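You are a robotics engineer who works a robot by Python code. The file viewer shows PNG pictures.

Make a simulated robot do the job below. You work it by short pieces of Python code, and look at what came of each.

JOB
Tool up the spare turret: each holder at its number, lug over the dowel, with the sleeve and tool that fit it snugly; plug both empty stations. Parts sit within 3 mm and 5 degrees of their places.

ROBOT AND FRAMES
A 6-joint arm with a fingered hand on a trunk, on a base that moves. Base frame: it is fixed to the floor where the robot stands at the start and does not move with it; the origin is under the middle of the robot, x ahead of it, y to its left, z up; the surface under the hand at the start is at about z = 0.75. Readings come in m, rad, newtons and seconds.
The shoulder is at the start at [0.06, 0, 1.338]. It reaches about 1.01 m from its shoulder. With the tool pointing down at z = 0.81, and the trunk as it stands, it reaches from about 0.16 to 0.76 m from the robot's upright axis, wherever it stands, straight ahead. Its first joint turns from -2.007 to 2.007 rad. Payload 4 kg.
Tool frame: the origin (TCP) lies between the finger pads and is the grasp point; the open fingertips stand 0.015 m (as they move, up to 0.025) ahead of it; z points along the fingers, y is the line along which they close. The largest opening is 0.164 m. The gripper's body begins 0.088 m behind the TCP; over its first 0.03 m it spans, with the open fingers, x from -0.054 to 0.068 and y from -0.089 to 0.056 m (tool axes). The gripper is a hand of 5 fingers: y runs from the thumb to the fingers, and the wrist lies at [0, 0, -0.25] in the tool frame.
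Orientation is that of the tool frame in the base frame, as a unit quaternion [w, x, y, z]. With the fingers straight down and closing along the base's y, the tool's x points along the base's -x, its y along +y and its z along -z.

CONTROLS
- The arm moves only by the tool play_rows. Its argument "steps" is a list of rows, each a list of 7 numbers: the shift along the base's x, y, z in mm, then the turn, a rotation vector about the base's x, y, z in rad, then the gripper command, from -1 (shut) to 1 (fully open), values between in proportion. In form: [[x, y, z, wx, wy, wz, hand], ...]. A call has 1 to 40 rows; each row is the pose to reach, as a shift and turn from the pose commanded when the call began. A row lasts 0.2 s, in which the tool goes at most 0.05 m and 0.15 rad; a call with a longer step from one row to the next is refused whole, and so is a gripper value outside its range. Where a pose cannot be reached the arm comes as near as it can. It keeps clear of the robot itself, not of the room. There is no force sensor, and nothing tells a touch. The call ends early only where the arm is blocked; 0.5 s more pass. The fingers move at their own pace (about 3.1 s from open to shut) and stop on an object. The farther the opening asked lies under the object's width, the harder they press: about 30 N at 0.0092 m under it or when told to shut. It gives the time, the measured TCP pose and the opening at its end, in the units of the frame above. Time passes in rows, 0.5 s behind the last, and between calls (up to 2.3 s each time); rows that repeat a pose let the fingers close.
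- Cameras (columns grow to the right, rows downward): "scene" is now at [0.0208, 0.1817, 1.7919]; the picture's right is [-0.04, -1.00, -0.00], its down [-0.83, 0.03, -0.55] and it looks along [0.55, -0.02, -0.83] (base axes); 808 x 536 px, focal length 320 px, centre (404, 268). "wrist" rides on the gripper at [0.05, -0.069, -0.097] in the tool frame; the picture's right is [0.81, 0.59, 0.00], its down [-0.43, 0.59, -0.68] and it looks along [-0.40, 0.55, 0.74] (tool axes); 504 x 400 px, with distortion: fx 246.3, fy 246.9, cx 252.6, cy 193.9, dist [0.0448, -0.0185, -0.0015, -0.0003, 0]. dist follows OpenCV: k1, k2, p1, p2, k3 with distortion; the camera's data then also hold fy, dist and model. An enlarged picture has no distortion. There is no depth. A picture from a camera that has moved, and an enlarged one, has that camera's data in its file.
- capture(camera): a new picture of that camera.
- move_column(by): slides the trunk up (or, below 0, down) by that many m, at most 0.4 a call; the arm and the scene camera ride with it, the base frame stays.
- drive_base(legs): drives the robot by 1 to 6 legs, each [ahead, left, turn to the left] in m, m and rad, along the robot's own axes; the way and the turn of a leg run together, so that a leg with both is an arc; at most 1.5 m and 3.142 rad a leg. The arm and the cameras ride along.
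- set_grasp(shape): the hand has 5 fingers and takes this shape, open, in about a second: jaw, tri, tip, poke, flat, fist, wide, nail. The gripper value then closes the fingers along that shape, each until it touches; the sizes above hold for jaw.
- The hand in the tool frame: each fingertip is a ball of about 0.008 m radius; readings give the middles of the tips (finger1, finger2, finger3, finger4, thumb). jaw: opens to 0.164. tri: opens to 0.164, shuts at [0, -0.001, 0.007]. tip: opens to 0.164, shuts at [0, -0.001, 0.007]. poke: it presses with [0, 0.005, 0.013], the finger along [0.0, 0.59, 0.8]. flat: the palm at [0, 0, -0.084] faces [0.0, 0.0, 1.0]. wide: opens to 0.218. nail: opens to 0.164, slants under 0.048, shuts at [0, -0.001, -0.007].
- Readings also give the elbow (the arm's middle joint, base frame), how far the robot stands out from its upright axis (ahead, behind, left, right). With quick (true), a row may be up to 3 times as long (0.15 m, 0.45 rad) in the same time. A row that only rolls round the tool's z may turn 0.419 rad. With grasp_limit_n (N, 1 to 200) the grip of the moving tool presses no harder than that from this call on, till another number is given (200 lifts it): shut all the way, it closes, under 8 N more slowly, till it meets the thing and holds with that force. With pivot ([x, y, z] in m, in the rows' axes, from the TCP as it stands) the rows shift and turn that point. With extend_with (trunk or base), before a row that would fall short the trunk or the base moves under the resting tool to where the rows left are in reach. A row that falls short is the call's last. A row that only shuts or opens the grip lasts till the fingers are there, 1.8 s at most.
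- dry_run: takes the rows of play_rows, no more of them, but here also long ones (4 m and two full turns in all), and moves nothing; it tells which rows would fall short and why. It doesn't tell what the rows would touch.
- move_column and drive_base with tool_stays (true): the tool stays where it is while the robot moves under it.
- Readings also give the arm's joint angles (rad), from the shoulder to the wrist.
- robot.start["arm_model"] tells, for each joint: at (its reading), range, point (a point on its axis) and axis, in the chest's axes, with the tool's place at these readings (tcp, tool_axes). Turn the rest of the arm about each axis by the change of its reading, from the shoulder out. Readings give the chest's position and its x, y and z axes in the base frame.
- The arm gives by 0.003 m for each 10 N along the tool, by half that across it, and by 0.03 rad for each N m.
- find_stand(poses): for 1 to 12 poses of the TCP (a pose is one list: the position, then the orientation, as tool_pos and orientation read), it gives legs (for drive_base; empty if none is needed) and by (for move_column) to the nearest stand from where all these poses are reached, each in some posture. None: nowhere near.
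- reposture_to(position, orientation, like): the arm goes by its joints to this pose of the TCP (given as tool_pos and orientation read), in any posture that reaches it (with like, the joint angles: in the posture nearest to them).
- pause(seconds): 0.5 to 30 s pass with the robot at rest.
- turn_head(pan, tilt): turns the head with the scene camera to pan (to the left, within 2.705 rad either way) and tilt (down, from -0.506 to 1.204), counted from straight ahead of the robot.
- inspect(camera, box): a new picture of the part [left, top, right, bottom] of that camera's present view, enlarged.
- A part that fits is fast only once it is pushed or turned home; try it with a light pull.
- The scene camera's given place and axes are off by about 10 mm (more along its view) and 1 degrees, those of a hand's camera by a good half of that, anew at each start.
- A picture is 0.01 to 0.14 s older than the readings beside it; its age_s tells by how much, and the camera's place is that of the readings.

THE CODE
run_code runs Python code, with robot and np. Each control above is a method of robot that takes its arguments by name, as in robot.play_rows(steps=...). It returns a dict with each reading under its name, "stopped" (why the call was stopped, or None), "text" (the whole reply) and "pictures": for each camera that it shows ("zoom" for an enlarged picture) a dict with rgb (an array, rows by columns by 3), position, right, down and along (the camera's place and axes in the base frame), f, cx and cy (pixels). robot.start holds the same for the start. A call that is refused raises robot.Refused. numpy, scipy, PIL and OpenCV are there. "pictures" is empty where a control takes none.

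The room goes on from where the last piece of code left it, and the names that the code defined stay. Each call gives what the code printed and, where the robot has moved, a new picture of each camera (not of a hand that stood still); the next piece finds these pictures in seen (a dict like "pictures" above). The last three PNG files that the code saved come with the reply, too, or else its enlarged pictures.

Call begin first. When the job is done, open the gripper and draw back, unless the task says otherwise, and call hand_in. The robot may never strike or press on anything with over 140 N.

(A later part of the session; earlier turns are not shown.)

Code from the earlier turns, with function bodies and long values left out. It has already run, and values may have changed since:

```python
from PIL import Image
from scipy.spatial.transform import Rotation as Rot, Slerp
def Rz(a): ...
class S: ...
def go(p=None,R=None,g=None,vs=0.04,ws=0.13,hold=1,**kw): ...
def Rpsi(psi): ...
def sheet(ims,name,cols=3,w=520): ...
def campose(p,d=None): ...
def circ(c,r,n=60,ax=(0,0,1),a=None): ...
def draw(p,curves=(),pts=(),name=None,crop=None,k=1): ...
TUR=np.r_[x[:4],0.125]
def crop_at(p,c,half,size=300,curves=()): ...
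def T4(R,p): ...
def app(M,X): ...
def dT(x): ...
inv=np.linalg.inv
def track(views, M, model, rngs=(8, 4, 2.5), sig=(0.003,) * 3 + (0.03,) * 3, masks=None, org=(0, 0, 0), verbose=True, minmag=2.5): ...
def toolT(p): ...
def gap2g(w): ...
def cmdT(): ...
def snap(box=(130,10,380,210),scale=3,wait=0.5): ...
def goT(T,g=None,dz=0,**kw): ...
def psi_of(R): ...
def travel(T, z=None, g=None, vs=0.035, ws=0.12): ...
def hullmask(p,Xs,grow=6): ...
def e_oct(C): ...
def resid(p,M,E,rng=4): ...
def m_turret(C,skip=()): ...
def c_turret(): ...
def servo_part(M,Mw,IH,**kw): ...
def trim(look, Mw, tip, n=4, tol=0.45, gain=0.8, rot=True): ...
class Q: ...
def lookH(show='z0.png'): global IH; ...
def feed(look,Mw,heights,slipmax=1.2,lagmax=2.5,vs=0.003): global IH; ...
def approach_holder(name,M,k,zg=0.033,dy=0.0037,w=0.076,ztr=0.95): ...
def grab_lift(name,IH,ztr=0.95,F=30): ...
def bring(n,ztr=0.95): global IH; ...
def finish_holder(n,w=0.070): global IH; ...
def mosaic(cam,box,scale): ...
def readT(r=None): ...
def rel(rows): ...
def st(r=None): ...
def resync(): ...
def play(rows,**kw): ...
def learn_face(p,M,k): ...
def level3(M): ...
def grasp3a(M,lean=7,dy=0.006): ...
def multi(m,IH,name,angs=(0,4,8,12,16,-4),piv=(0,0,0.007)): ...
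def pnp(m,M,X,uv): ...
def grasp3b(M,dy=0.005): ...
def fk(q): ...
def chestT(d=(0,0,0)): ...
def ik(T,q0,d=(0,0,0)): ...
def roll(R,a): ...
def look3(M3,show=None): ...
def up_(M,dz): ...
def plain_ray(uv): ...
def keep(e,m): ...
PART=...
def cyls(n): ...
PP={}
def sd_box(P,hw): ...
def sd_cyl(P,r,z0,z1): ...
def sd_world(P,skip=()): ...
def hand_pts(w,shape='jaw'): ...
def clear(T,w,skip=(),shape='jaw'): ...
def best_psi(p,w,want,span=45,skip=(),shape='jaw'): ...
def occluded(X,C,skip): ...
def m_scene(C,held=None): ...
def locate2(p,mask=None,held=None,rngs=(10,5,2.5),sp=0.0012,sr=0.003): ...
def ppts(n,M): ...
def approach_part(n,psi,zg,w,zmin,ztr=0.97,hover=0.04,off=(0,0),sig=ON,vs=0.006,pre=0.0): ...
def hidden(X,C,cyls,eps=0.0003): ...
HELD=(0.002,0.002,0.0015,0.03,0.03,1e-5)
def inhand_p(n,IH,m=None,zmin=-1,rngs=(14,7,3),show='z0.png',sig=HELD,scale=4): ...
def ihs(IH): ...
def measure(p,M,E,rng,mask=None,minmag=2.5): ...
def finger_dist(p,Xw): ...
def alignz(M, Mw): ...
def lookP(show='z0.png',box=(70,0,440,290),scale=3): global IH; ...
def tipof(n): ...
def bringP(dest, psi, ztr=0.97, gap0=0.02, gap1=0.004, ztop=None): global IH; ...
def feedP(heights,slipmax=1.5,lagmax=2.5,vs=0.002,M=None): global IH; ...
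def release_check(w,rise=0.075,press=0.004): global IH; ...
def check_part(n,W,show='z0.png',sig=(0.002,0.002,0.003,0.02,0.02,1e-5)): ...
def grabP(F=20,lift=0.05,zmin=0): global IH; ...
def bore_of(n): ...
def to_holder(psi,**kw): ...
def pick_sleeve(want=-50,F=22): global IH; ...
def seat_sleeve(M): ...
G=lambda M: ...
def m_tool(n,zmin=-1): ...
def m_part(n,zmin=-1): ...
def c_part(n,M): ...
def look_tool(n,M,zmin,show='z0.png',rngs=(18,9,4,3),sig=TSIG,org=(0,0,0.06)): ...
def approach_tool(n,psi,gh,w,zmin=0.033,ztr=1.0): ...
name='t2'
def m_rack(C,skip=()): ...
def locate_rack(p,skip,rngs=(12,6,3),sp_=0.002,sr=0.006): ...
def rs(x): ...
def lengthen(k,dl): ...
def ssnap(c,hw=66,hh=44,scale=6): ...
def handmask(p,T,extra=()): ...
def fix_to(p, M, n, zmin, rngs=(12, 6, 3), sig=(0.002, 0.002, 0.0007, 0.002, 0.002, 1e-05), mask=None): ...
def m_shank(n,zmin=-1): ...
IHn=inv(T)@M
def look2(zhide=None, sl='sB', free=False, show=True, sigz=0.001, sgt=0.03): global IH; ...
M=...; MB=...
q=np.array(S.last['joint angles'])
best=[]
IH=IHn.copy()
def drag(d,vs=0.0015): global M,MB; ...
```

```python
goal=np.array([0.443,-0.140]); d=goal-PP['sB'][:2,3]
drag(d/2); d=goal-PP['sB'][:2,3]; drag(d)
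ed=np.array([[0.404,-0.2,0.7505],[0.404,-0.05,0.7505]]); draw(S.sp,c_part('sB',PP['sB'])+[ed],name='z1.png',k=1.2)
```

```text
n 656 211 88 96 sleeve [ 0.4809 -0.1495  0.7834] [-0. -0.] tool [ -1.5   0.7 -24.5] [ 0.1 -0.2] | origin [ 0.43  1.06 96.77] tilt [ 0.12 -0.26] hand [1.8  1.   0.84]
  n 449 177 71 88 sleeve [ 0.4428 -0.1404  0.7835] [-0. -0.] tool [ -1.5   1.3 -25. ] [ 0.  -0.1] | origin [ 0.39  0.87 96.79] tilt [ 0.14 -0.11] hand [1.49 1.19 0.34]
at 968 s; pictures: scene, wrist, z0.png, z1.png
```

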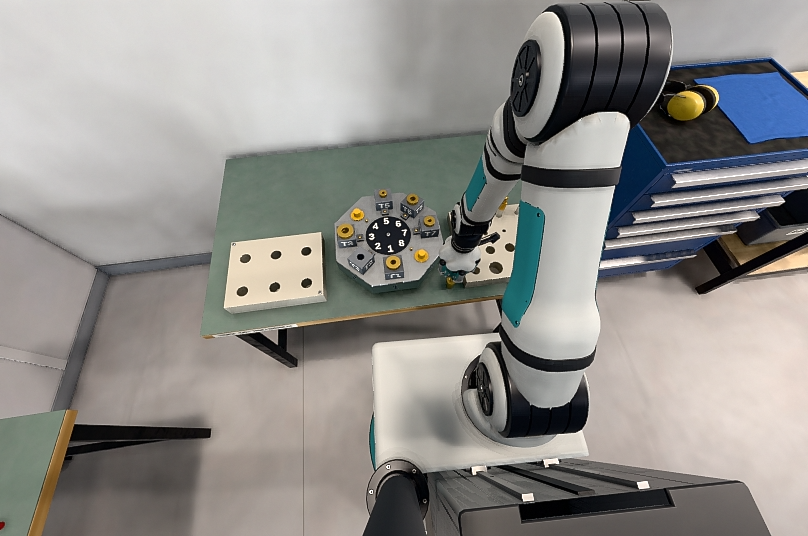

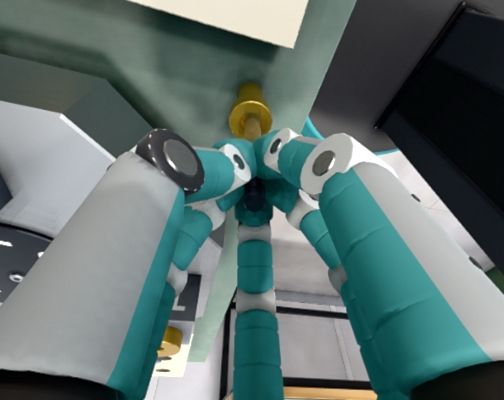

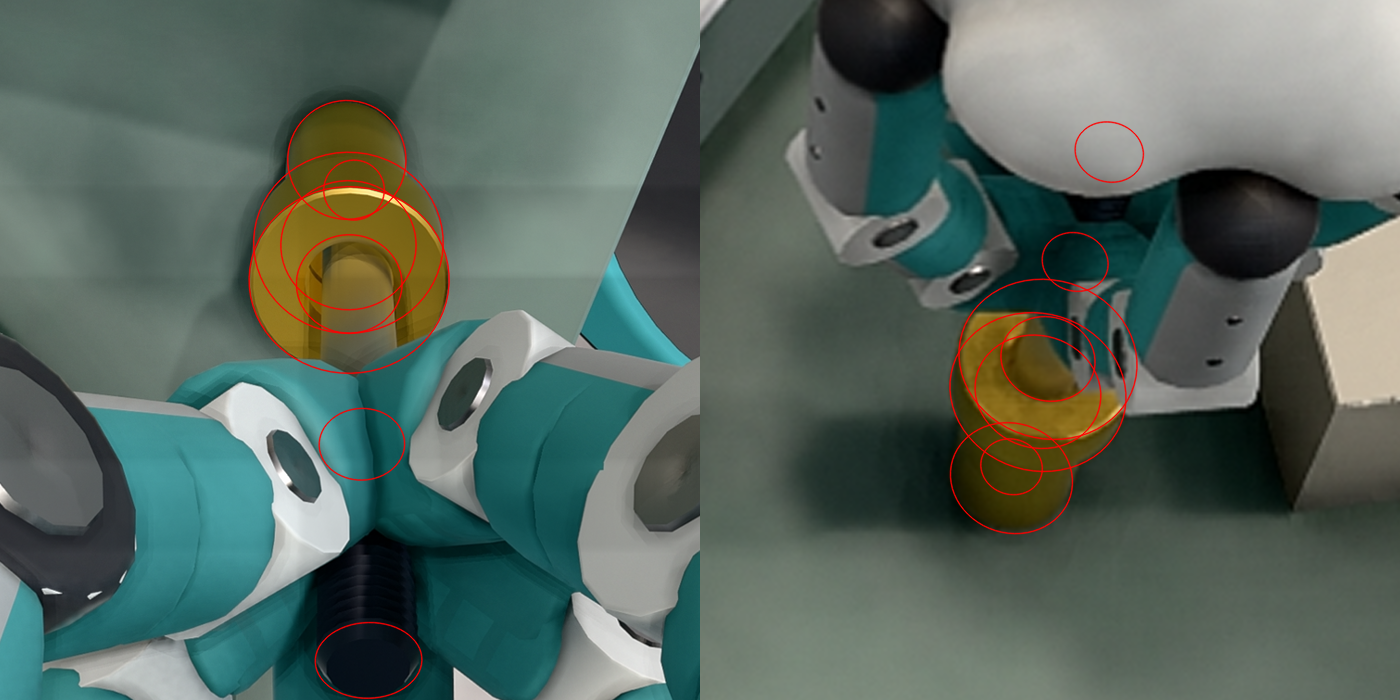

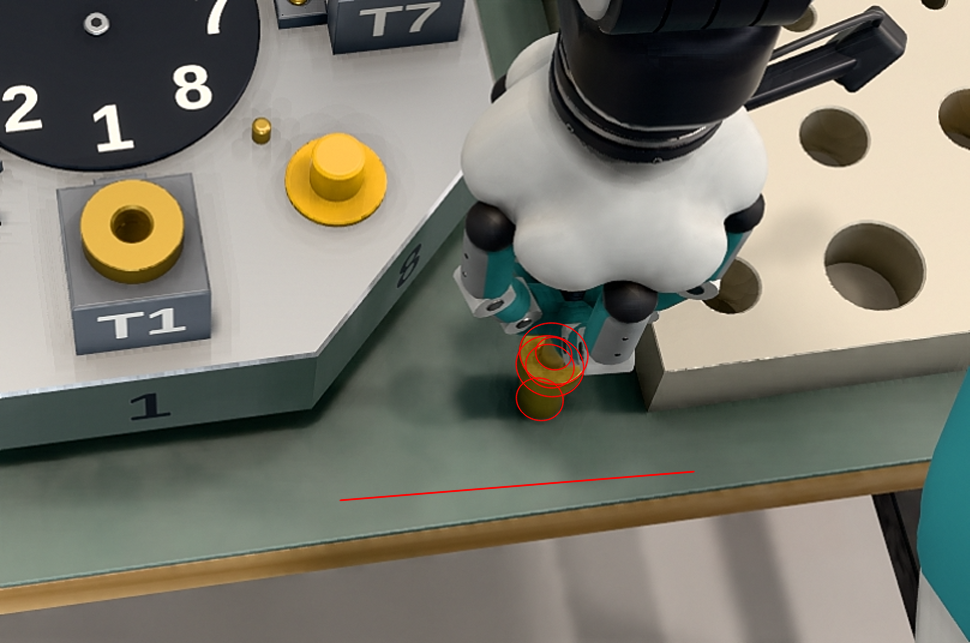

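```python
go(S.p+[0.0013,-0.0008,0]); go(S.p+[0,0,0.046],vs=0.003); M,MB=look2(); PP['sB']=T4(np.eye(3),MB[:3,3]); Image.open('z0.png').save('z1.png')
def reg(p,sl,mask,rngs,sp_,sr):
    p.pop('fix',None); C,Rc=campose(p); E=m_scene(C,name); Ms=PP[sl]
    E=[e[:5]+(e[5]*0.6,) for e in E]
    for e in m_part(sl,0.0)(app(inv(Ms),C)):
        if len(e[0]): E.append((app(Ms,e[0]),e[1]@Ms[:3,:3].T,e[2]@Ms[:3,:3].T,e[3],e[4],e[5]*1.3))
    M=track(p,np.eye(4),lambda C:E,rngs,(sp_,)*3+(sr,)*3,mask,org=C)
    Mi=inv(M); p['fix']=np.r_[app(Mi,C)-C,Rot.from_matrix(Mi[:3,:3]).as_rotvec()]
def look3(show='z0.png',sigz=0.0007,sgt=0.03,scene=True):
    global IH
    sl=PART[name]['to']; Ms=PP[sl]; zhide=S.zhide
    with Q():
        m=snap((100,10,410,220),4); T=toolT(m); M=T@IH
        zmin=-1 if zhide is None else zhide-M[2,3]
        tm=lambda p,M:hullmask(p,[app(M,np.r_[circ([0,0,max(zmin,0)],PART[name]['r']),circ([0,0,PART[name]['Lt']],PART[name]['r'])])],int(p['f']/((M[:3,3]-campose(p)[0])@campose(p)[1][:,2])*0.0015)+1)
        reg(m,sl,tm(m,M),(10,5,2.5),0.0012,0.003); nw=S.inl.sum(); T=toolT(m); M=T@IH; views=[m]; masks=[None]; ns=0
        if scene:
            sp=ssnap((Ms[:3,3]+[0,0,0.03])*0.65+TUR[:3]*0.35); hm=handmask(sp,T)
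            reg(sp,sl,hm|tm(sp,M),(3,2,1.5),0.002,0.003); ns=S.inl.sum(); views.append(sp); masks.append(hm); S.sp=sp
        org=app(inv(IH),[0,0,0.007])
        M=track(views,M,m_tool(name,zmin+0.003 if zmin>0 else -1),(14,7,4,2.5),sig=(0.001,0.001,sigz,sgt,sgt,1e-5),org=org,masks=masks); IH=inv(T)@M
    n0=len(S.ms[0][1]); S.m=m; S.npart=S.inl.sum(); S.nscene=nw
    print('   n',nw,ns,S.inl[:n0].sum(),S.inl[n0:].sum(),'end',np.round((M[:3,3]-Ms[:3,3]-[0,0,0.012])*1000,1),np.round(np.degrees(M[:2,2]),1),'|',ihs(IH))
    if show:
        cv=c_part(name,M)+[app(Ms,circ([0,0,0.012],r)) for r in (PART[sl]['rf'],PART[sl]['ri']+0.0012)]
        sheet([draw(crop_at(v,app(Ms,[0,0,0.03]),0.05,700),cv) for v in views],show,2,700)
    return IH,M,m
def bringT(psi,ztr=1.03,gap0=0.02,gap1=0.004,scene=True,sigz=0.002):
    global IH
    sl=PART[name]['to']; top=PP[sl][:3,3]+[0,0,0.012]; S.zhide=None
    Mh=Rpsi(psi)@IH[:3,:3]; W=lambda gp:T4(Rz(np.degrees(np.arctan2(Mh[1,0],Mh[0,0]))),top+[0,0,gp])
    print('  clear when seated',clear(W(-0.05)@inv(IH),2*PART[name]['r']+0.014,skip=[name]))
    Tt=W(gap0)@inv(IH); travel(Tt,z=max(ztr,Tt[2,3]),vs=0.025)
    if S.stopped: return
    goT(Tt,vs=0.012); IH,M,m=look3(sigz=sigz,scene=scene,show='z2.png')
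    servo_part(M,W(gap1+0.001),IH,vs=0.005)
    r=trim(lambda:look3(scene=scene),W(gap1),np.zeros(3),gain=0.6,tol=0.4,n=5); S.W0=W(0); S.zhide=top[2]; return r
go(np.r_[S.p[:2],1.03],vs=0.015)
r=bringT(39)
```

```text
n 449 223 100 389 sleeve [ 0.4427 -0.1405  0.7835] [-0. -0.] tool [-0.8 -0.8 20.9] [0.7 0.2] | origin [ 1.48  1.   96.58] tilt [-0.47 -0.37] hand [1.82 0.74 0.  ]
  clear when seated (np.float64(0.03148224890731247), 'sA')
   n 437 1688 207 214 end [ 2.3 -1.2 20.8] [0.2 0.2] | origin [ 1.76  1.1  96.33] tilt [-0.58 -0.6 ]
   n 455 1650 221 207 end [-0.3  1.9  4.6] [ 0.1 -0.2] | origin [ 1.71  1.22 96.59] tilt [-0.65 -0.53]
   >> tip err [-0.31  1.86  0.62] rot [ 0.18  0.13 -0.17]
   n 449 1657 225 209 end [-0.4  0.9  4.5] [ 0.2 -0.1] | origin [ 1.73  1.19 96.57] tilt [-0.65 -0.53]
   >> tip err [-0.43  0.94  0.52] rot [ 0.07  0.18 -0.17]
   n 445 1656 226 211 end [-0.6  0.1  4.3] [ 0.1 -0.1] | origin [ 1.72  1.19 96.59] tilt [-0.63 -0.48]
   >> tip err [-0.59  0.05  0.32] rot [ 0.1   0.11 -0.12]
   n 444 1656 225 210 end [-0.6  0.1  4.3] [ 0.1 -0.1] | origin [ 1.73  1.2  96.58] tilt [-0.63 -0.5 ]
   >> tip err [-0.61  0.06  0.3 ] rot [ 0.12  0.13 -0.11]
   n 440 1656 225 211 end [-0.6  0.1  4.3] [ 0.1 -0.1] | origin [ 1.73  1.22 96.58] tilt [-0.64 -0.51]
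   >> tip err [-0.63  0.07  0.28] rot [ 0.12  0.15 -0.11]
   n 419 1656 223 210 end [0.3 0.  4.1] [ 0.2 -0.1] | origin [ 1.73  1.23 96.6 ] tilt [-0.65 -0.51]
   >> tip err [0.28 0.05 0.08] rot [ 0.15  0.21 -0.08]
at 986 s; pictures: scene, wrist, z1.png, z2.png, z0.png
```

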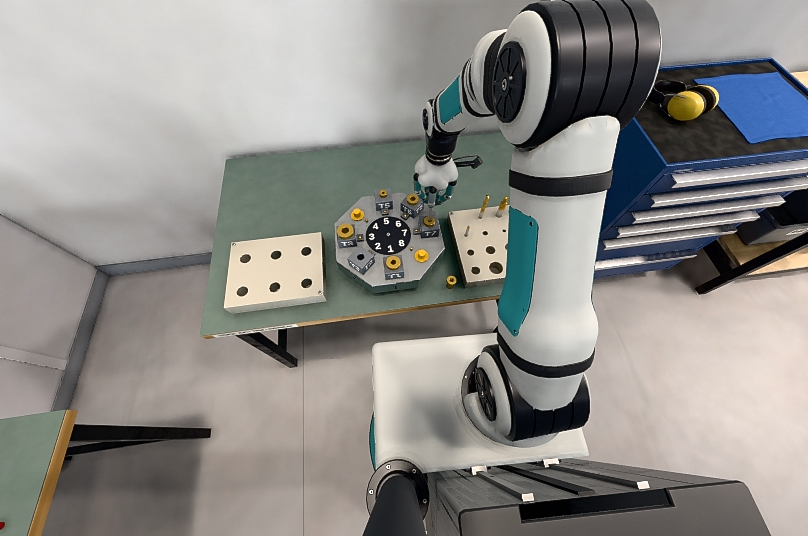

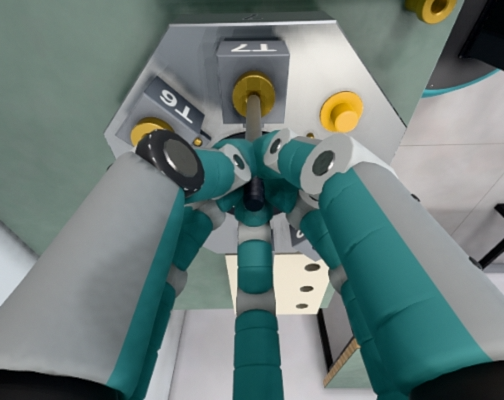

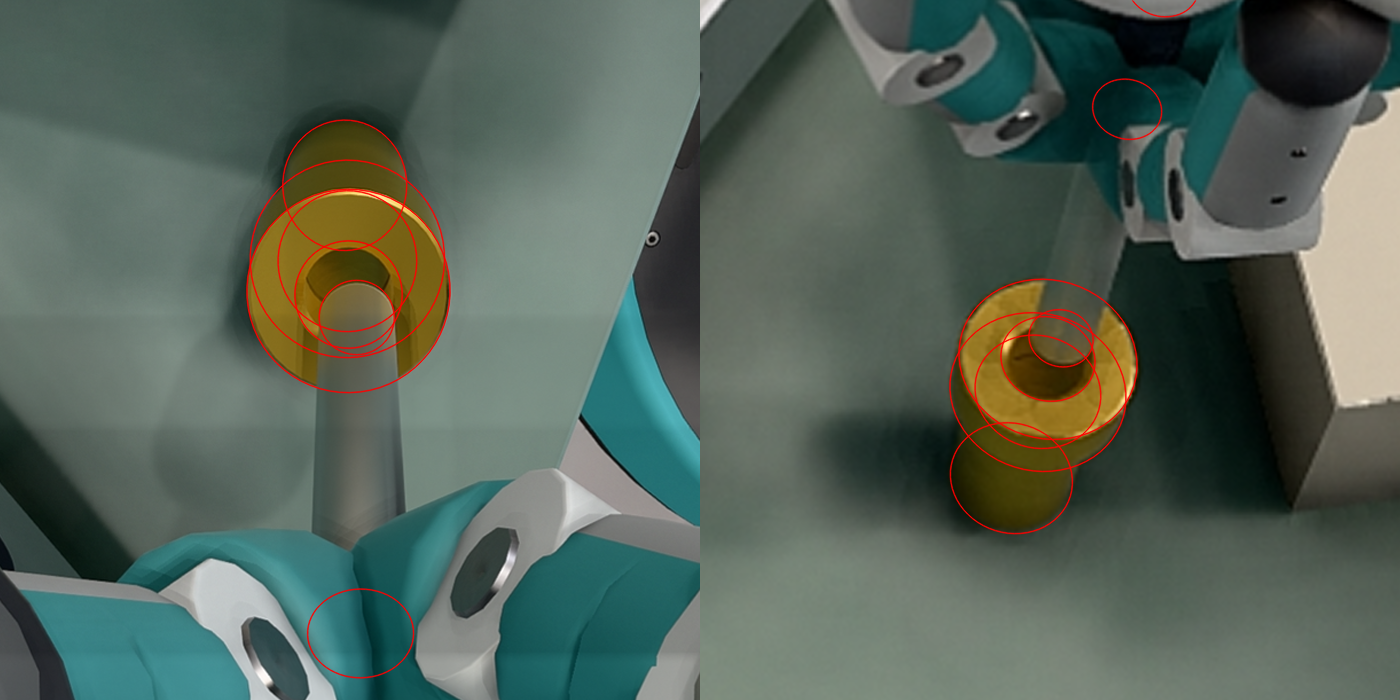

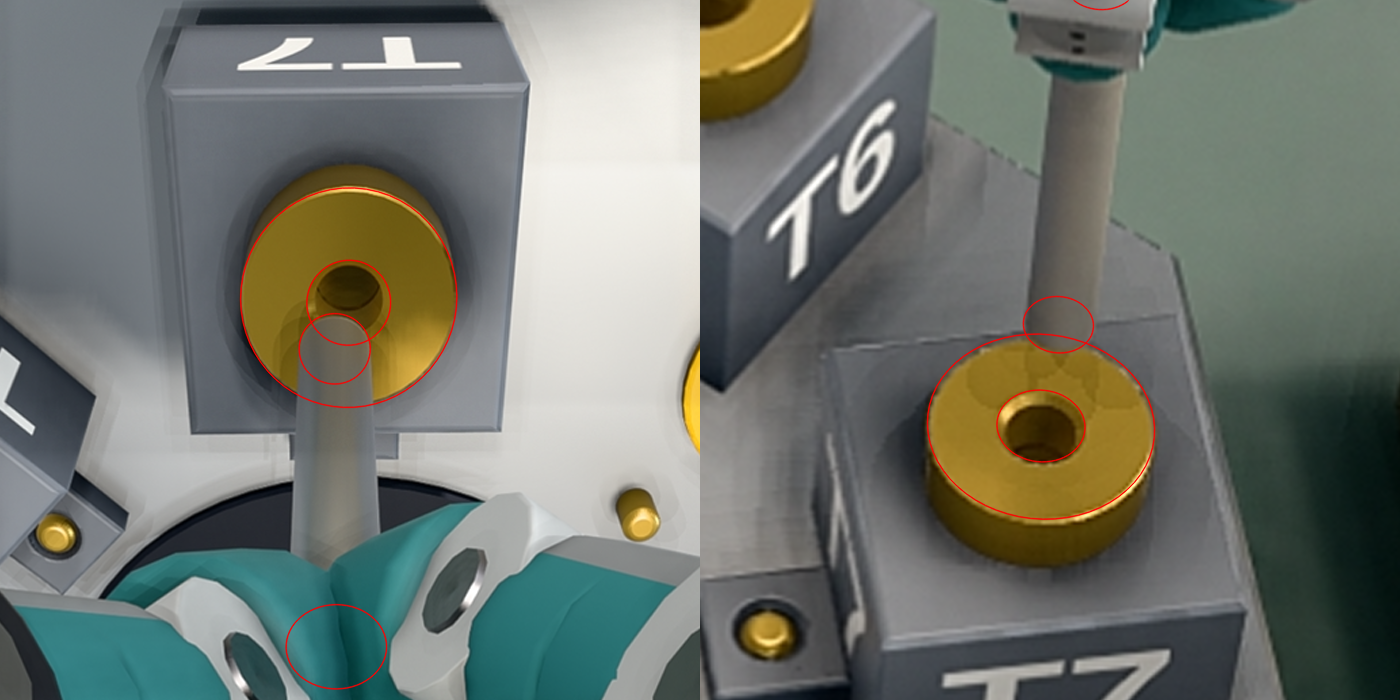

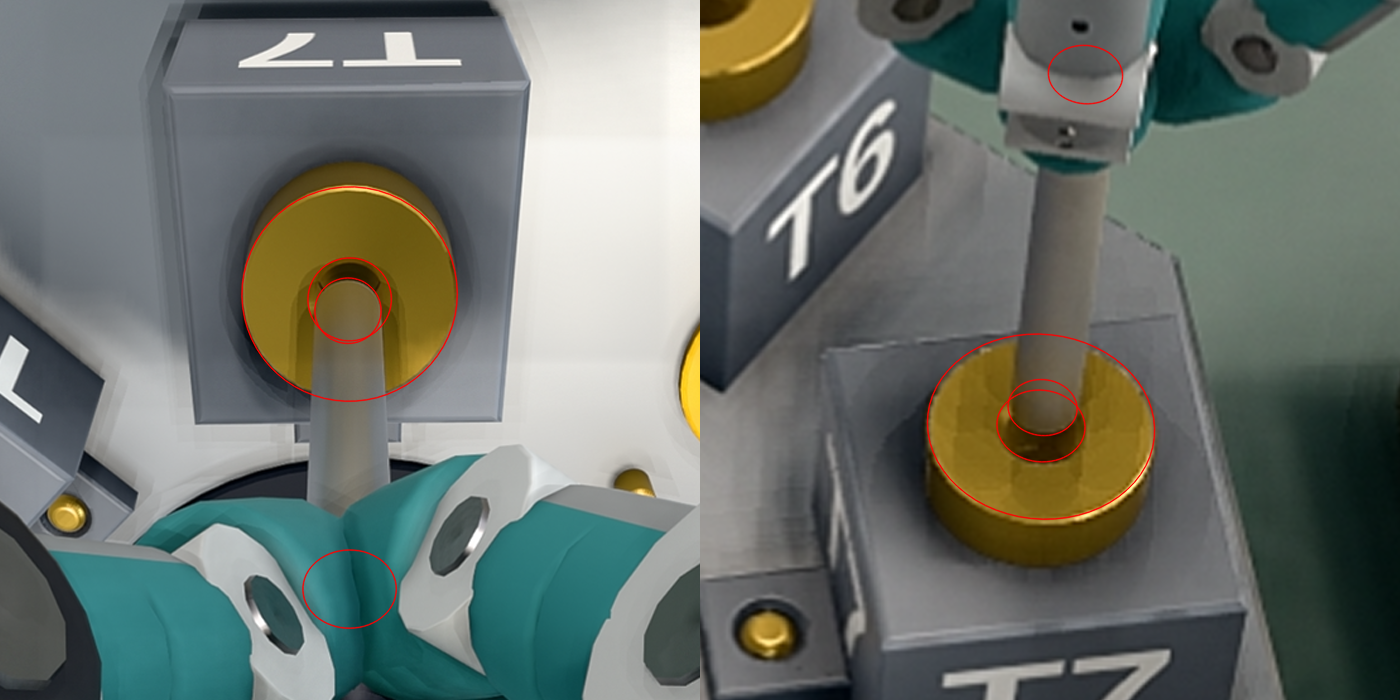

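```python
def feedT(depths,M,scene=True,vs=0.002,lagmax=1.8):
    global IH
    top=S.W0[:3,3]; off=None
    for dp in depths:
        IHo=IH; z=(M[2,3]-top[2])*1000; c=app(M,[0,0,max(0,-z/1000)])-top
        go(S.p-[c[0]*0.3,c[1]*0.3,(z+dp)/1000],vs=vs); IH,M,m=look3(scene=scene,sigz=0.001)
        lag=(M[2,3]-top[2])*1000+dp; sl=(IH[2,3]-IHo[2,3])*1000
        print('  depth',dp,'lag %.1f slip %.1f'%(lag,sl),'gap',S.last['finger_gap'])
        if S.stopped or lag>lagmax or abs(sl)>1.5: print('  halt'); return False,M
    return True,M
ok,M=feedT([3,10,22,32,36,40,44,48,52,56],r[1])
```

```text
n 431 1629 170 162 end [ 0.1 -0.3 -3.8] [ 0.4 -0. ] | origin [ 1.86  1.42 96.92] tilt [-0.83 -0.51]
  depth 3 lag -0.8 slip 0.3 gap 0.0059
   n 405 1614 157 140 end [ 0.1 -0.4 -9.8] [0.3 0.3] | origin [ 1.92  1.13 97.09] tilt [-0.91 -0.25]
  depth 10 lag 0.2 slip 0.2 gap 0.0059
   n 413 1611 120 97 end [  0.1  -0.2 -22.2] [0.3 0.3] | origin [ 2.    1.23 97.06] tilt [-0.95 -0.32]
  depth 22 lag -0.2 slip -0.0 gap 0.0059
   n 341 1597 87 59 end [ -0.   -0.2 -32.2] [0.5 0.1] | origin [ 2.01  1.57 97.03] tilt [-0.96 -0.56]
  depth 32 lag -0.2 slip -0.0 gap 0.0059
   n 328 1568 82 56 end [  0.1  -0.1 -34.8] [0.3 0. ] | origin [ 1.81  1.51 97.  ] tilt [-0.85 -0.49]
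  depth 36 lag 1.2 slip -0.0 gap 0.006
   n 299 1572 58 36 end [ -0.2  -0.  -41. ] [ 0.2 -0.6] | origin [ 1.33  1.92 97.08] tilt [-0.57 -0.71]
  depth 40 lag -1.0 slip 0.1 gap 0.006
   n 297 1562 50 23 end [ -0.   -0.2 -43.4] [ 0.3 -0.1] | origin [ 1.59  1.65 97.01] tilt [-0.71 -0.56]
  depth 44 lag 0.6 slip -0.1 gap 0.006
   n 251 1545 30 5 end [  1.3   3.  -47.3] [-0.7 -1.9] | origin [-1.66  3.25 97.15] tilt [ 1.03 -1.36]
  depth 48 lag 0.7 slip 0.1 gap 0.006
   n 269 1544 30 3 end [  2.4   5.  -50.2] [-0.9 -3.1] | origin [-3.76  4.7  97.11] tilt [ 2.04 -2.05]
  depth 52 lag 1.8 slip -0.0 gap 0.0057
   n 246 1550 28 8 end [  3.1   8.1 -51. ] [-1.3 -4.2] | origin [-5.53  6.6  96.8 ] tilt [ 2.74 -2.83]
  depth 56 lag 5.0 slip -0.3 gap 0.0059
  halt
at 1002 s; pictures: scene, wrist, z0.png
```

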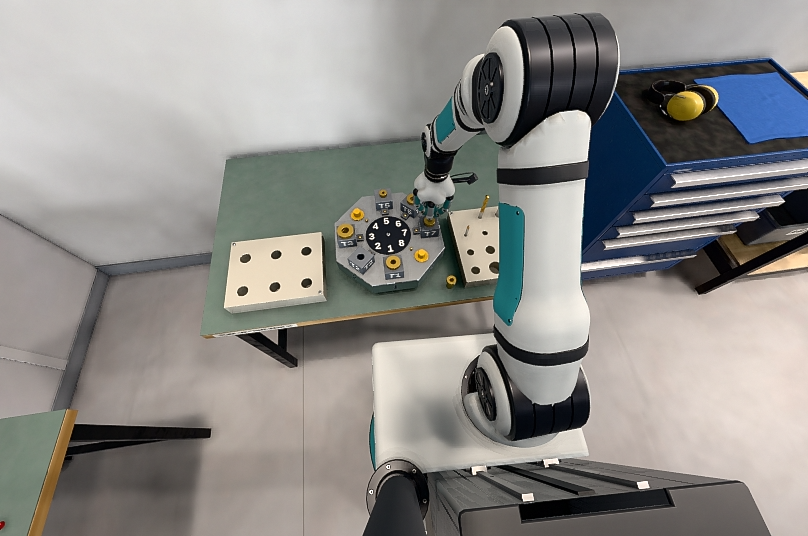

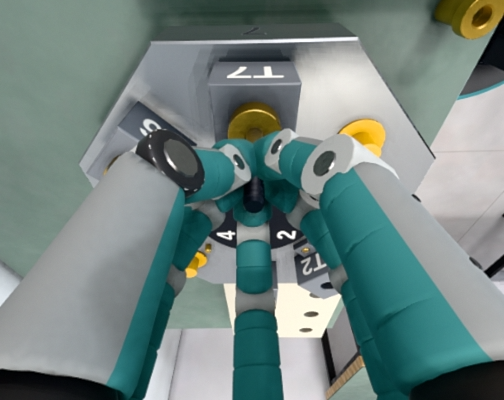

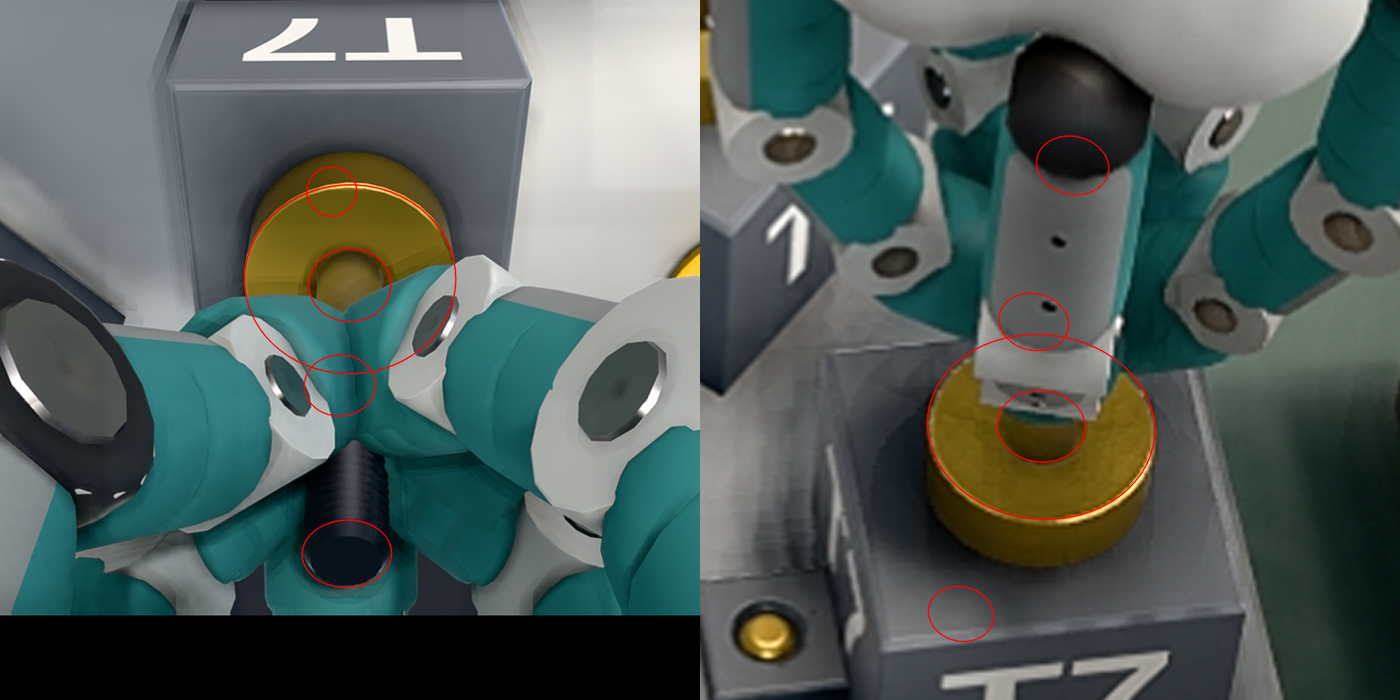

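```python
def release_tool(up,lat=(0,0),w=None,rise=None):
    d=PART[name]; sl=d['to']; w=w or 2*d['r']+0.018
    go(S.p+[lat[0],lat[1],up],vs=0.003); go(g=gap2g(w),hold=3)
    top=PP[sl][2,3]+0.012-0.05+d['Lt']; go(np.r_[S.p[:2],top+0.022],vs=0.006)
    go(np.r_[S.p[:2],top+0.05],g=gap2g(0.07),vs=0.012,hold=2)
    return check_tool(name)
def check_tool(n,depth=0.05,show='z0.png'):
    global name
    sl=PART[n]['to']; Ms=PP[sl]; name_=name; name=n; M=T4(np.eye(3),Ms[:3,3]+[0,0,0.012-depth]); PP[n]=M.copy()
    with Q():
        m=snap((100,10,410,240),4); T=toolT(m)
        tm=lambda p:hullmask(p,[app(M,np.r_[circ([0,0,depth],PART[n]['r']),circ([0,0,PART[n]['Lt']],max(c[0] for c in cyls(n)))])],5)
        reg(m,sl,tm(m),(10,5,2.5),0.0012,0.003); sp=ssnap((Ms[:3,3]+[0,0,0.03])*0.65+TUR[:3]*0.35); hm=handmask(sp,T); reg(sp,sl,hm|tm(sp),(3,2,1.5),0.002,0.003)
        M=track([m,sp],M,m_tool(n,depth+0.003),(14,7,4,2.5),sig=(0.0005,0.0005,0.004,0.01,0.01,1e-5),org=(0,0,depth),masks=[None,hm])
    print('  ',n,'end',np.round((M[:3,3]-Ms[:3,3]-[0,0,0.012])*1000,1),'tilt',np.round(np.degrees(M[:2,2]),1),'n',S.inl.sum()); PP[n]=T4(np.eye(3),np.r_[Ms[:2,3],M[2,3]]); name=name_
    ims=[crop_at(v,app(Ms,[0,0,0.035]),0.06,700) for v in (m,sp)]; sheet([draw(v,c_part(n,M)[1:]) for v in ims],show,2,700); return M
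M=release_tool(0.005,lat=(0.0006,0.001))
```

```text
t2 end [ -0.2  -0.5 -52.1] tilt [0.1 0.4] n 243
at 1008 s; pictures: scene, wrist, z0.png
```

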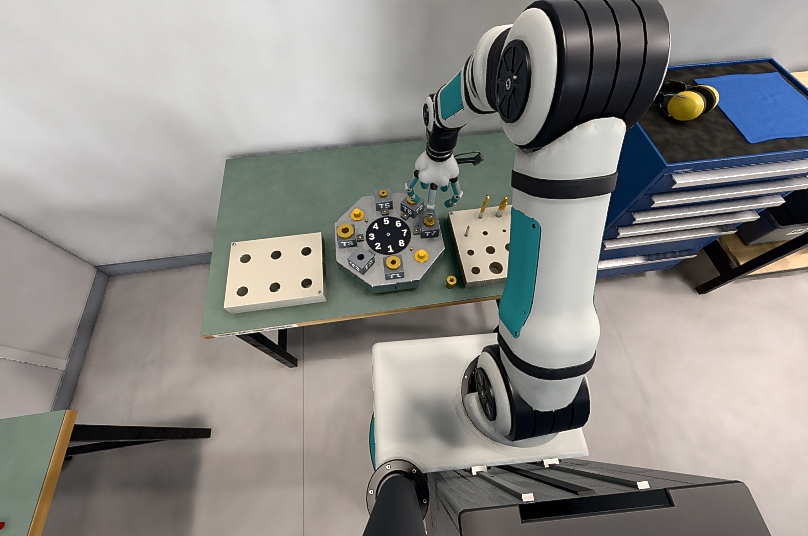

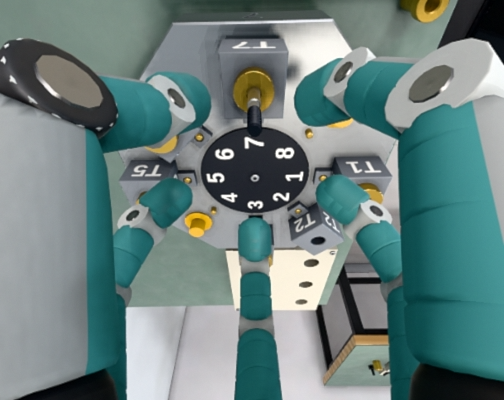

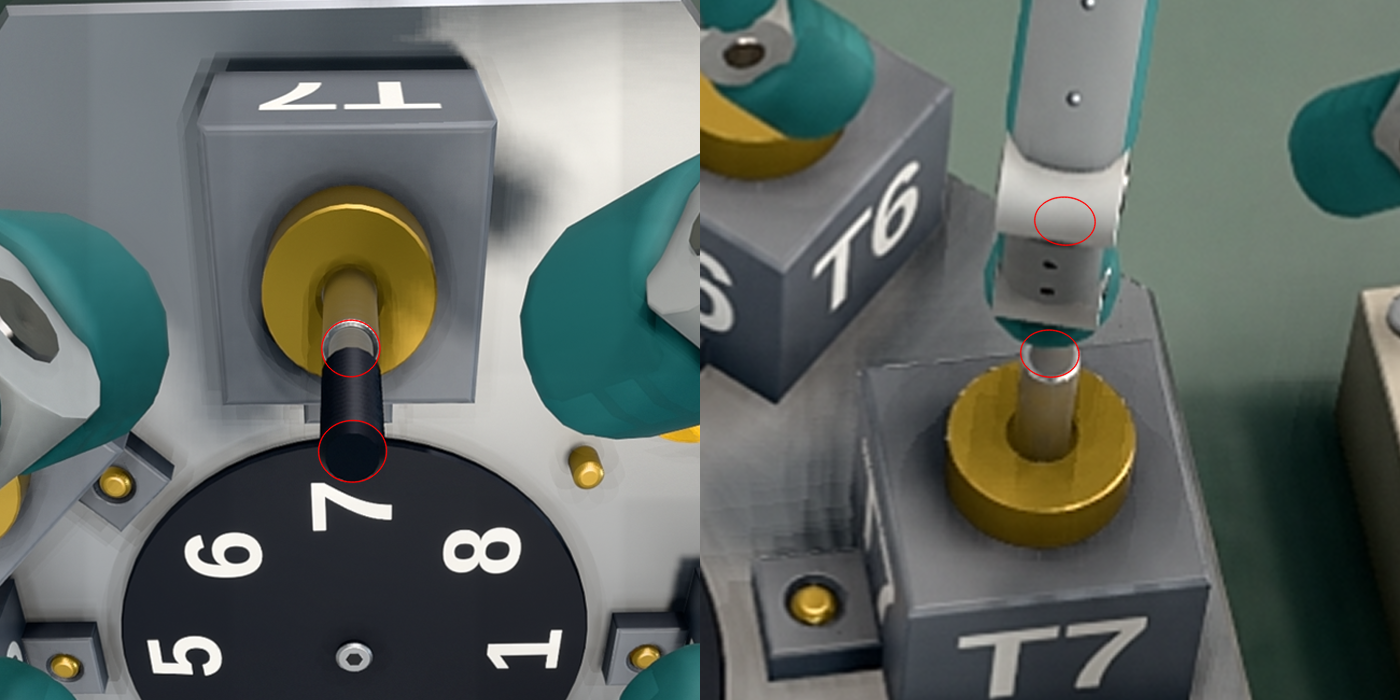

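```python
go(np.r_[S.p[:2],1.01],vs=0.015)
name='sB'; S.sig=HELD; w=0.040
psi=best_psi(PP[name][:3,3]+[0,0,0.016],w,-105,span=15,skip=[name])
IH=approach_part(name,psi,0.0085,w,-1,ztr=1.01,hover=0.06); print(ihs(IH),np.round(S.last['joint angles'],2))
```

```text
psi -108 clearance 12.4 mm to tur
  fit n 218 inl 183 med 0.26 d [ 0.7  -2.26 -0.42] [ 0.05  0.08 -0.  ] sd [0.11 0.15 0.41] [0.1 0.1 0. ]
   sB [ 0.4434 -0.1428  0.7831] hand err (array([ 0.57,  0.57, 62.14]), array([-0.14,  0.05,  0.02]))
  fit n 256 inl 225 med 0.19 d [ 0.3   0.55 -0.17] [ 0.07  0.09 -0.  ] sd [0.07 0.11 0.16] [0.1  0.09 0.  ]
   sB [ 0.4437 -0.1422  0.7829] hand err (array([-1.37, -0.8 , -0.38]), array([-0.19, -0.01, -0.02]))
  fit n 259 inl 235 med 0.21 d [-0.1  -0.11  0.54] [ 0.12  0.03 -0.  ] sd [0.08 0.1  0.16] [0.09 0.09 0.  ]
   sB [ 0.4436 -0.1423  0.7834] hand err (array([-0.44,  0.8 , -1.18]), array([-0.1 , -0.07,  0.02]))
origin [-0.61  0.64 14.32] tilt [-0.24  0.36] [ 0.02  0.73  0.    2.29 -0.    0.12  0.3 ]
at 1023 s; pictures: scene, wrist, z0.png
```

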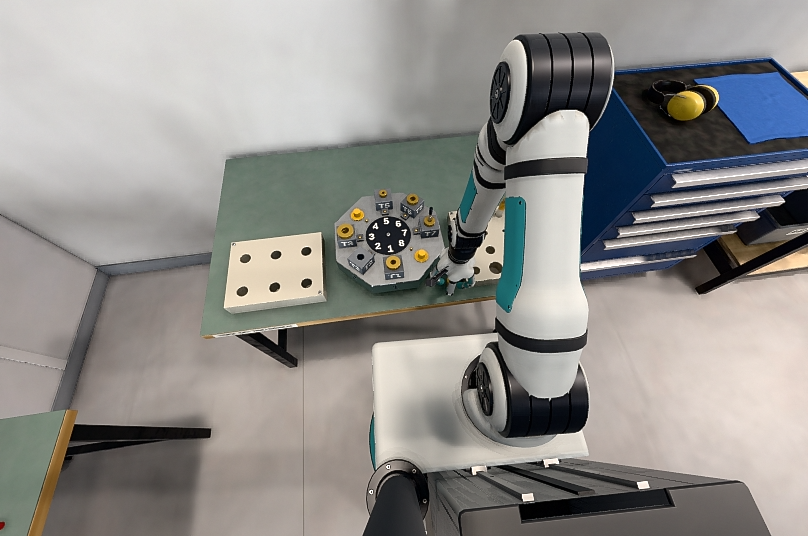

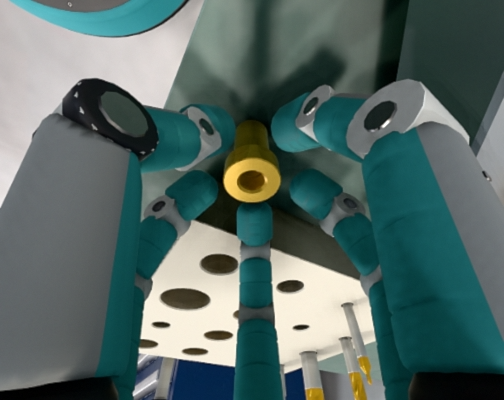

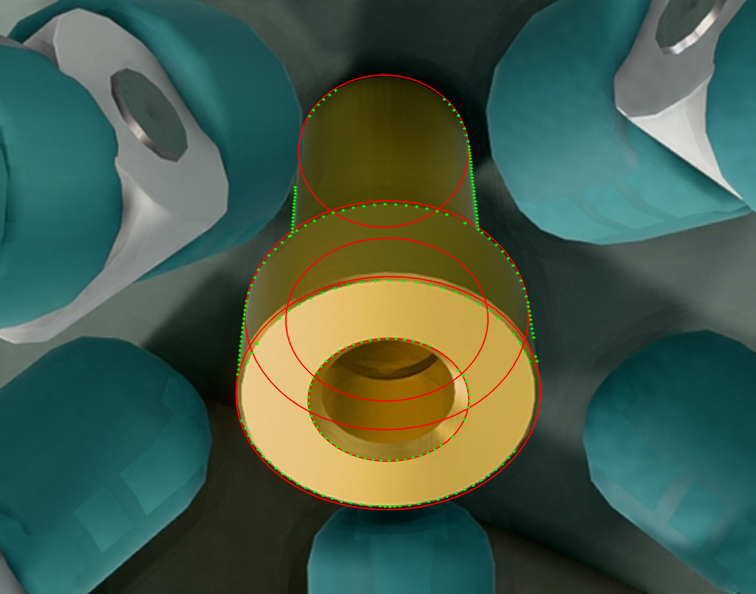

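```python
go(S.p+[0.0003,-0.0003,0.0014]); IH[2,3]+=0.0014
grabP(F=20,lift=0.06)
if abs(S.last['finger_gap']-0.028)<0.008:
    go(np.r_[S.p[:2],0.975],vs=0.015); r=to_holder(-96,ztr=0.975)
```

```text
before origin [-0.61  0.64 15.72] tilt [-0.24  0.36]
  gap 0.0223 [[17.8, -5.3, 5.4], [11.6, 15.0, 5.6], [-10.2, 16.1, 6.9], [-18.0, -6.1, 6.7], [-0.1, -19.0, 6.3]]
  fit n 125 inl 119 med 0.18 d [0.23 0.89 0.12] [0.4  0.19 0.  ] sd [0.13 0.18 0.25] [0.19 0.19 0.  ]
  lifted origin [ 0.36  0.54 15.6 ] tilt [-0.57  0.66] gap 0.0226
  clearance (np.float64(0.0276620755315034), 'sD')
  (array([0.54, 0.85, 1.97]), array([0.03, 0.94, 0.01])) origin [ 0.44  0.68 15.39] tilt [-0.4   1.46] 98 570
   >> tip err [-1.54  0.12  1.99] rot [-0.22  0.53  0.03]
   >> tip err [-0.17 -1.03  0.28] rot [-0.49  0.09  0.02]
   >> tip err [-0.46 -0.39  0.9 ] rot [ 0.04 -0.24  0.03]
   >> tip err [ 0.61 -0.57  0.45] rot [-0.22 -0.7   0.04]
   >> tip err [-0.45 -0.51  0.24] rot [-0.1   0.48  0.04]
   >> tip err [-0.08  0.46 -0.15] rot [-0.2   0.02  0.03]
  origin [ 0.35  0.64 15.36] tilt [-0.03  1.49] 101 537
at 1044 s; pictures: scene, wrist, z1.png, z0.png
```

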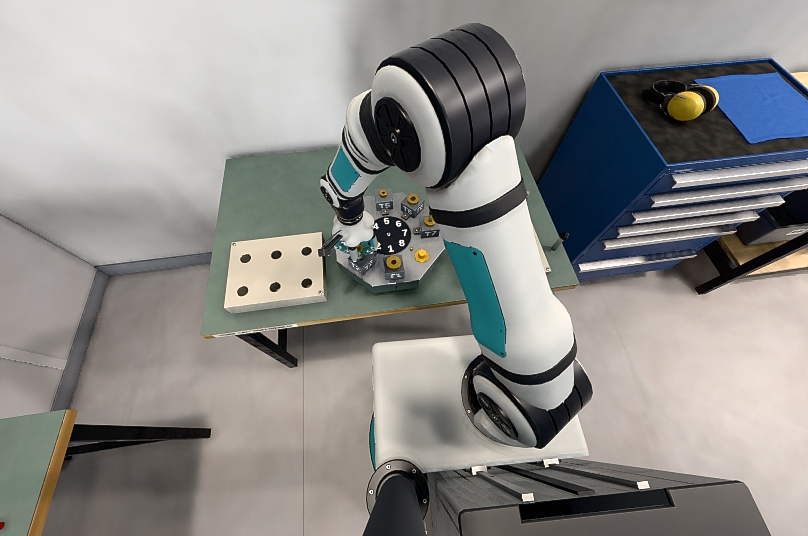

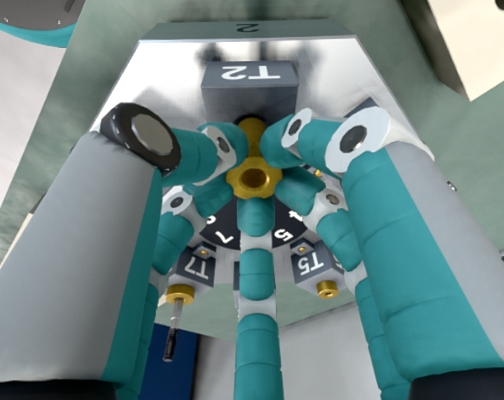

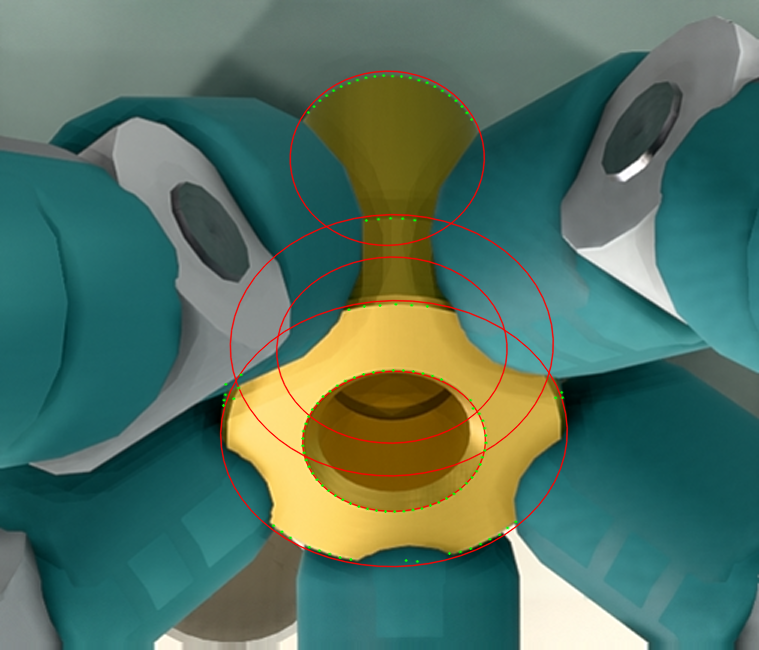

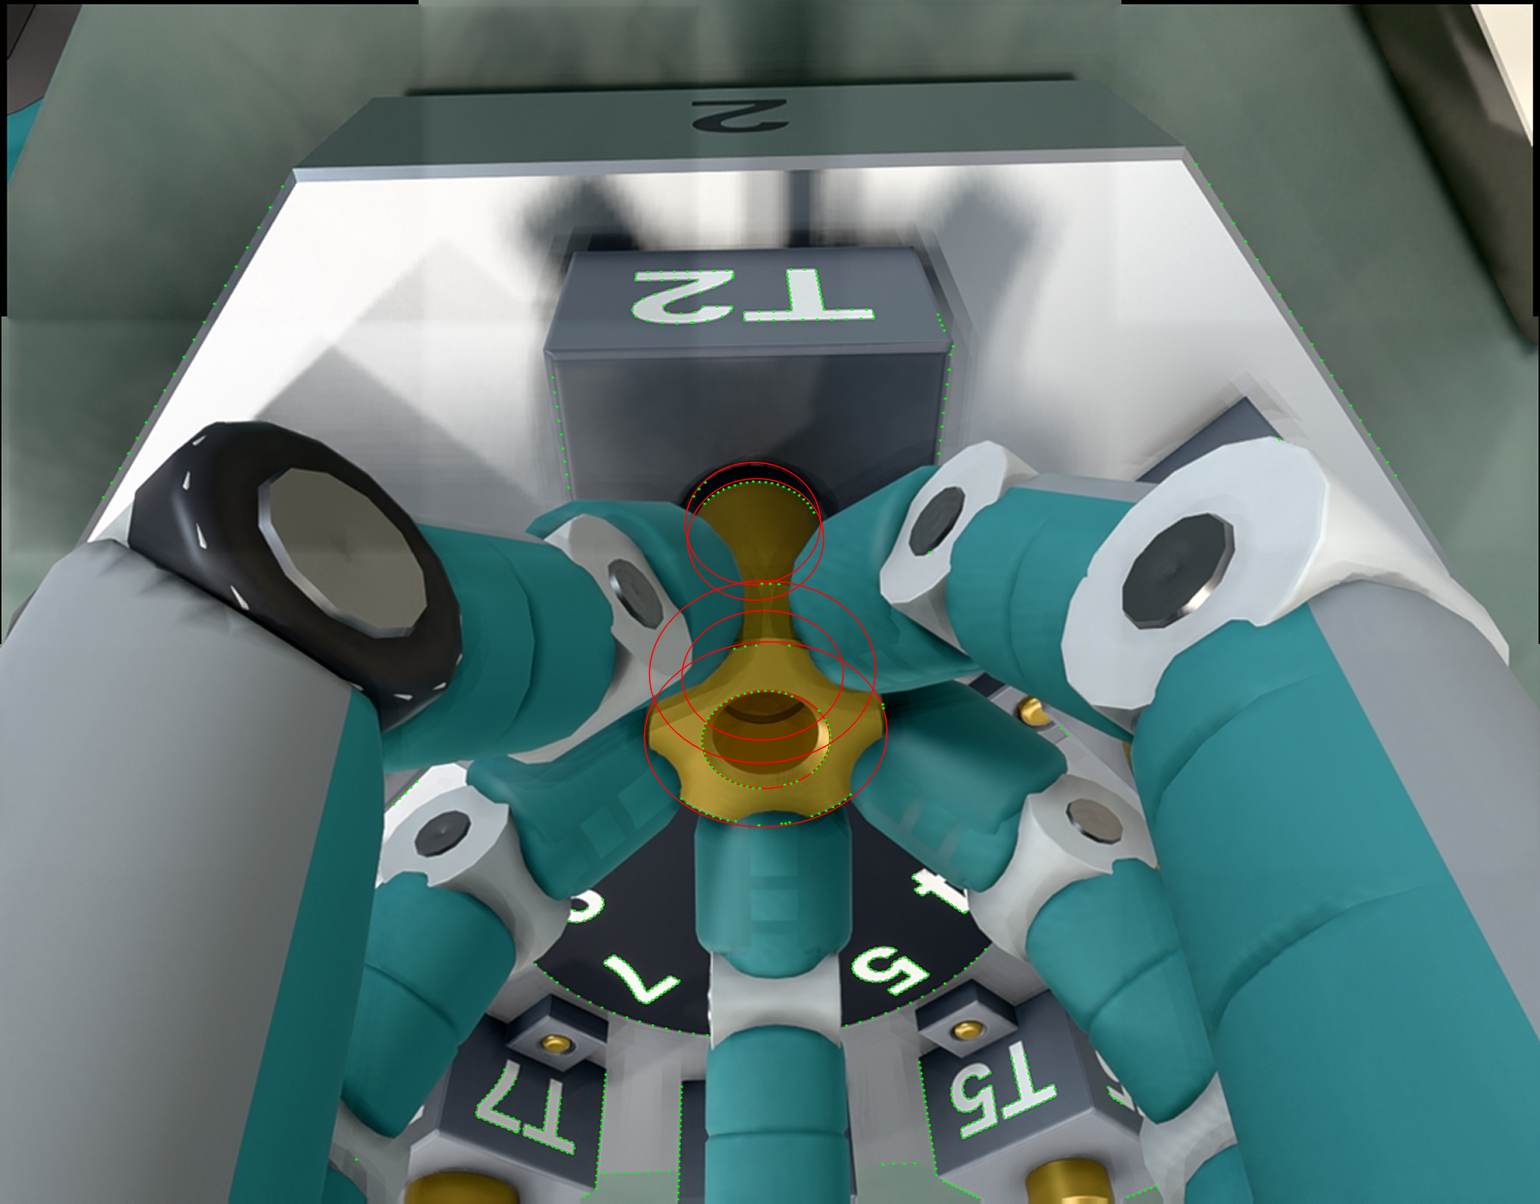

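```python
ok=seat_sleeve(r[1]); print(ok)
```

```text
h 30.0 at [ 0.25  0.61 29.68] tilt [0.44 0.13] slip [-0.05  0.03  0.17] gap 0.0233 75 548
   h 24.0 at [ 0.32  0.16 24.06] tilt [ 0.85 -0.28] slip [ 0.08 -0.12 -0.01] gap 0.0233 74 542
   h 12.0 at [ 0.2   0.27 10.88] tilt [ 0.42 -0.16] slip [ 0.01 -0.26  0.02] gap 0.0227 77 494
   h 1.0 at [-0.13 -0.28  1.  ] tilt [-0.15 -0.51] slip [0.07 0.17 0.01] gap 0.0225 79 445
   pressed [-0.11 -0.26  0.75] origin [ 0.42  0.65 15.52] tilt [-0.92  1.37]
   released [ 0.53 -0.45 -0.77] tilt [-0.11  0.33] 166
True
at 1060 s; pictures: scene, wrist, z0.png, z2.png
```

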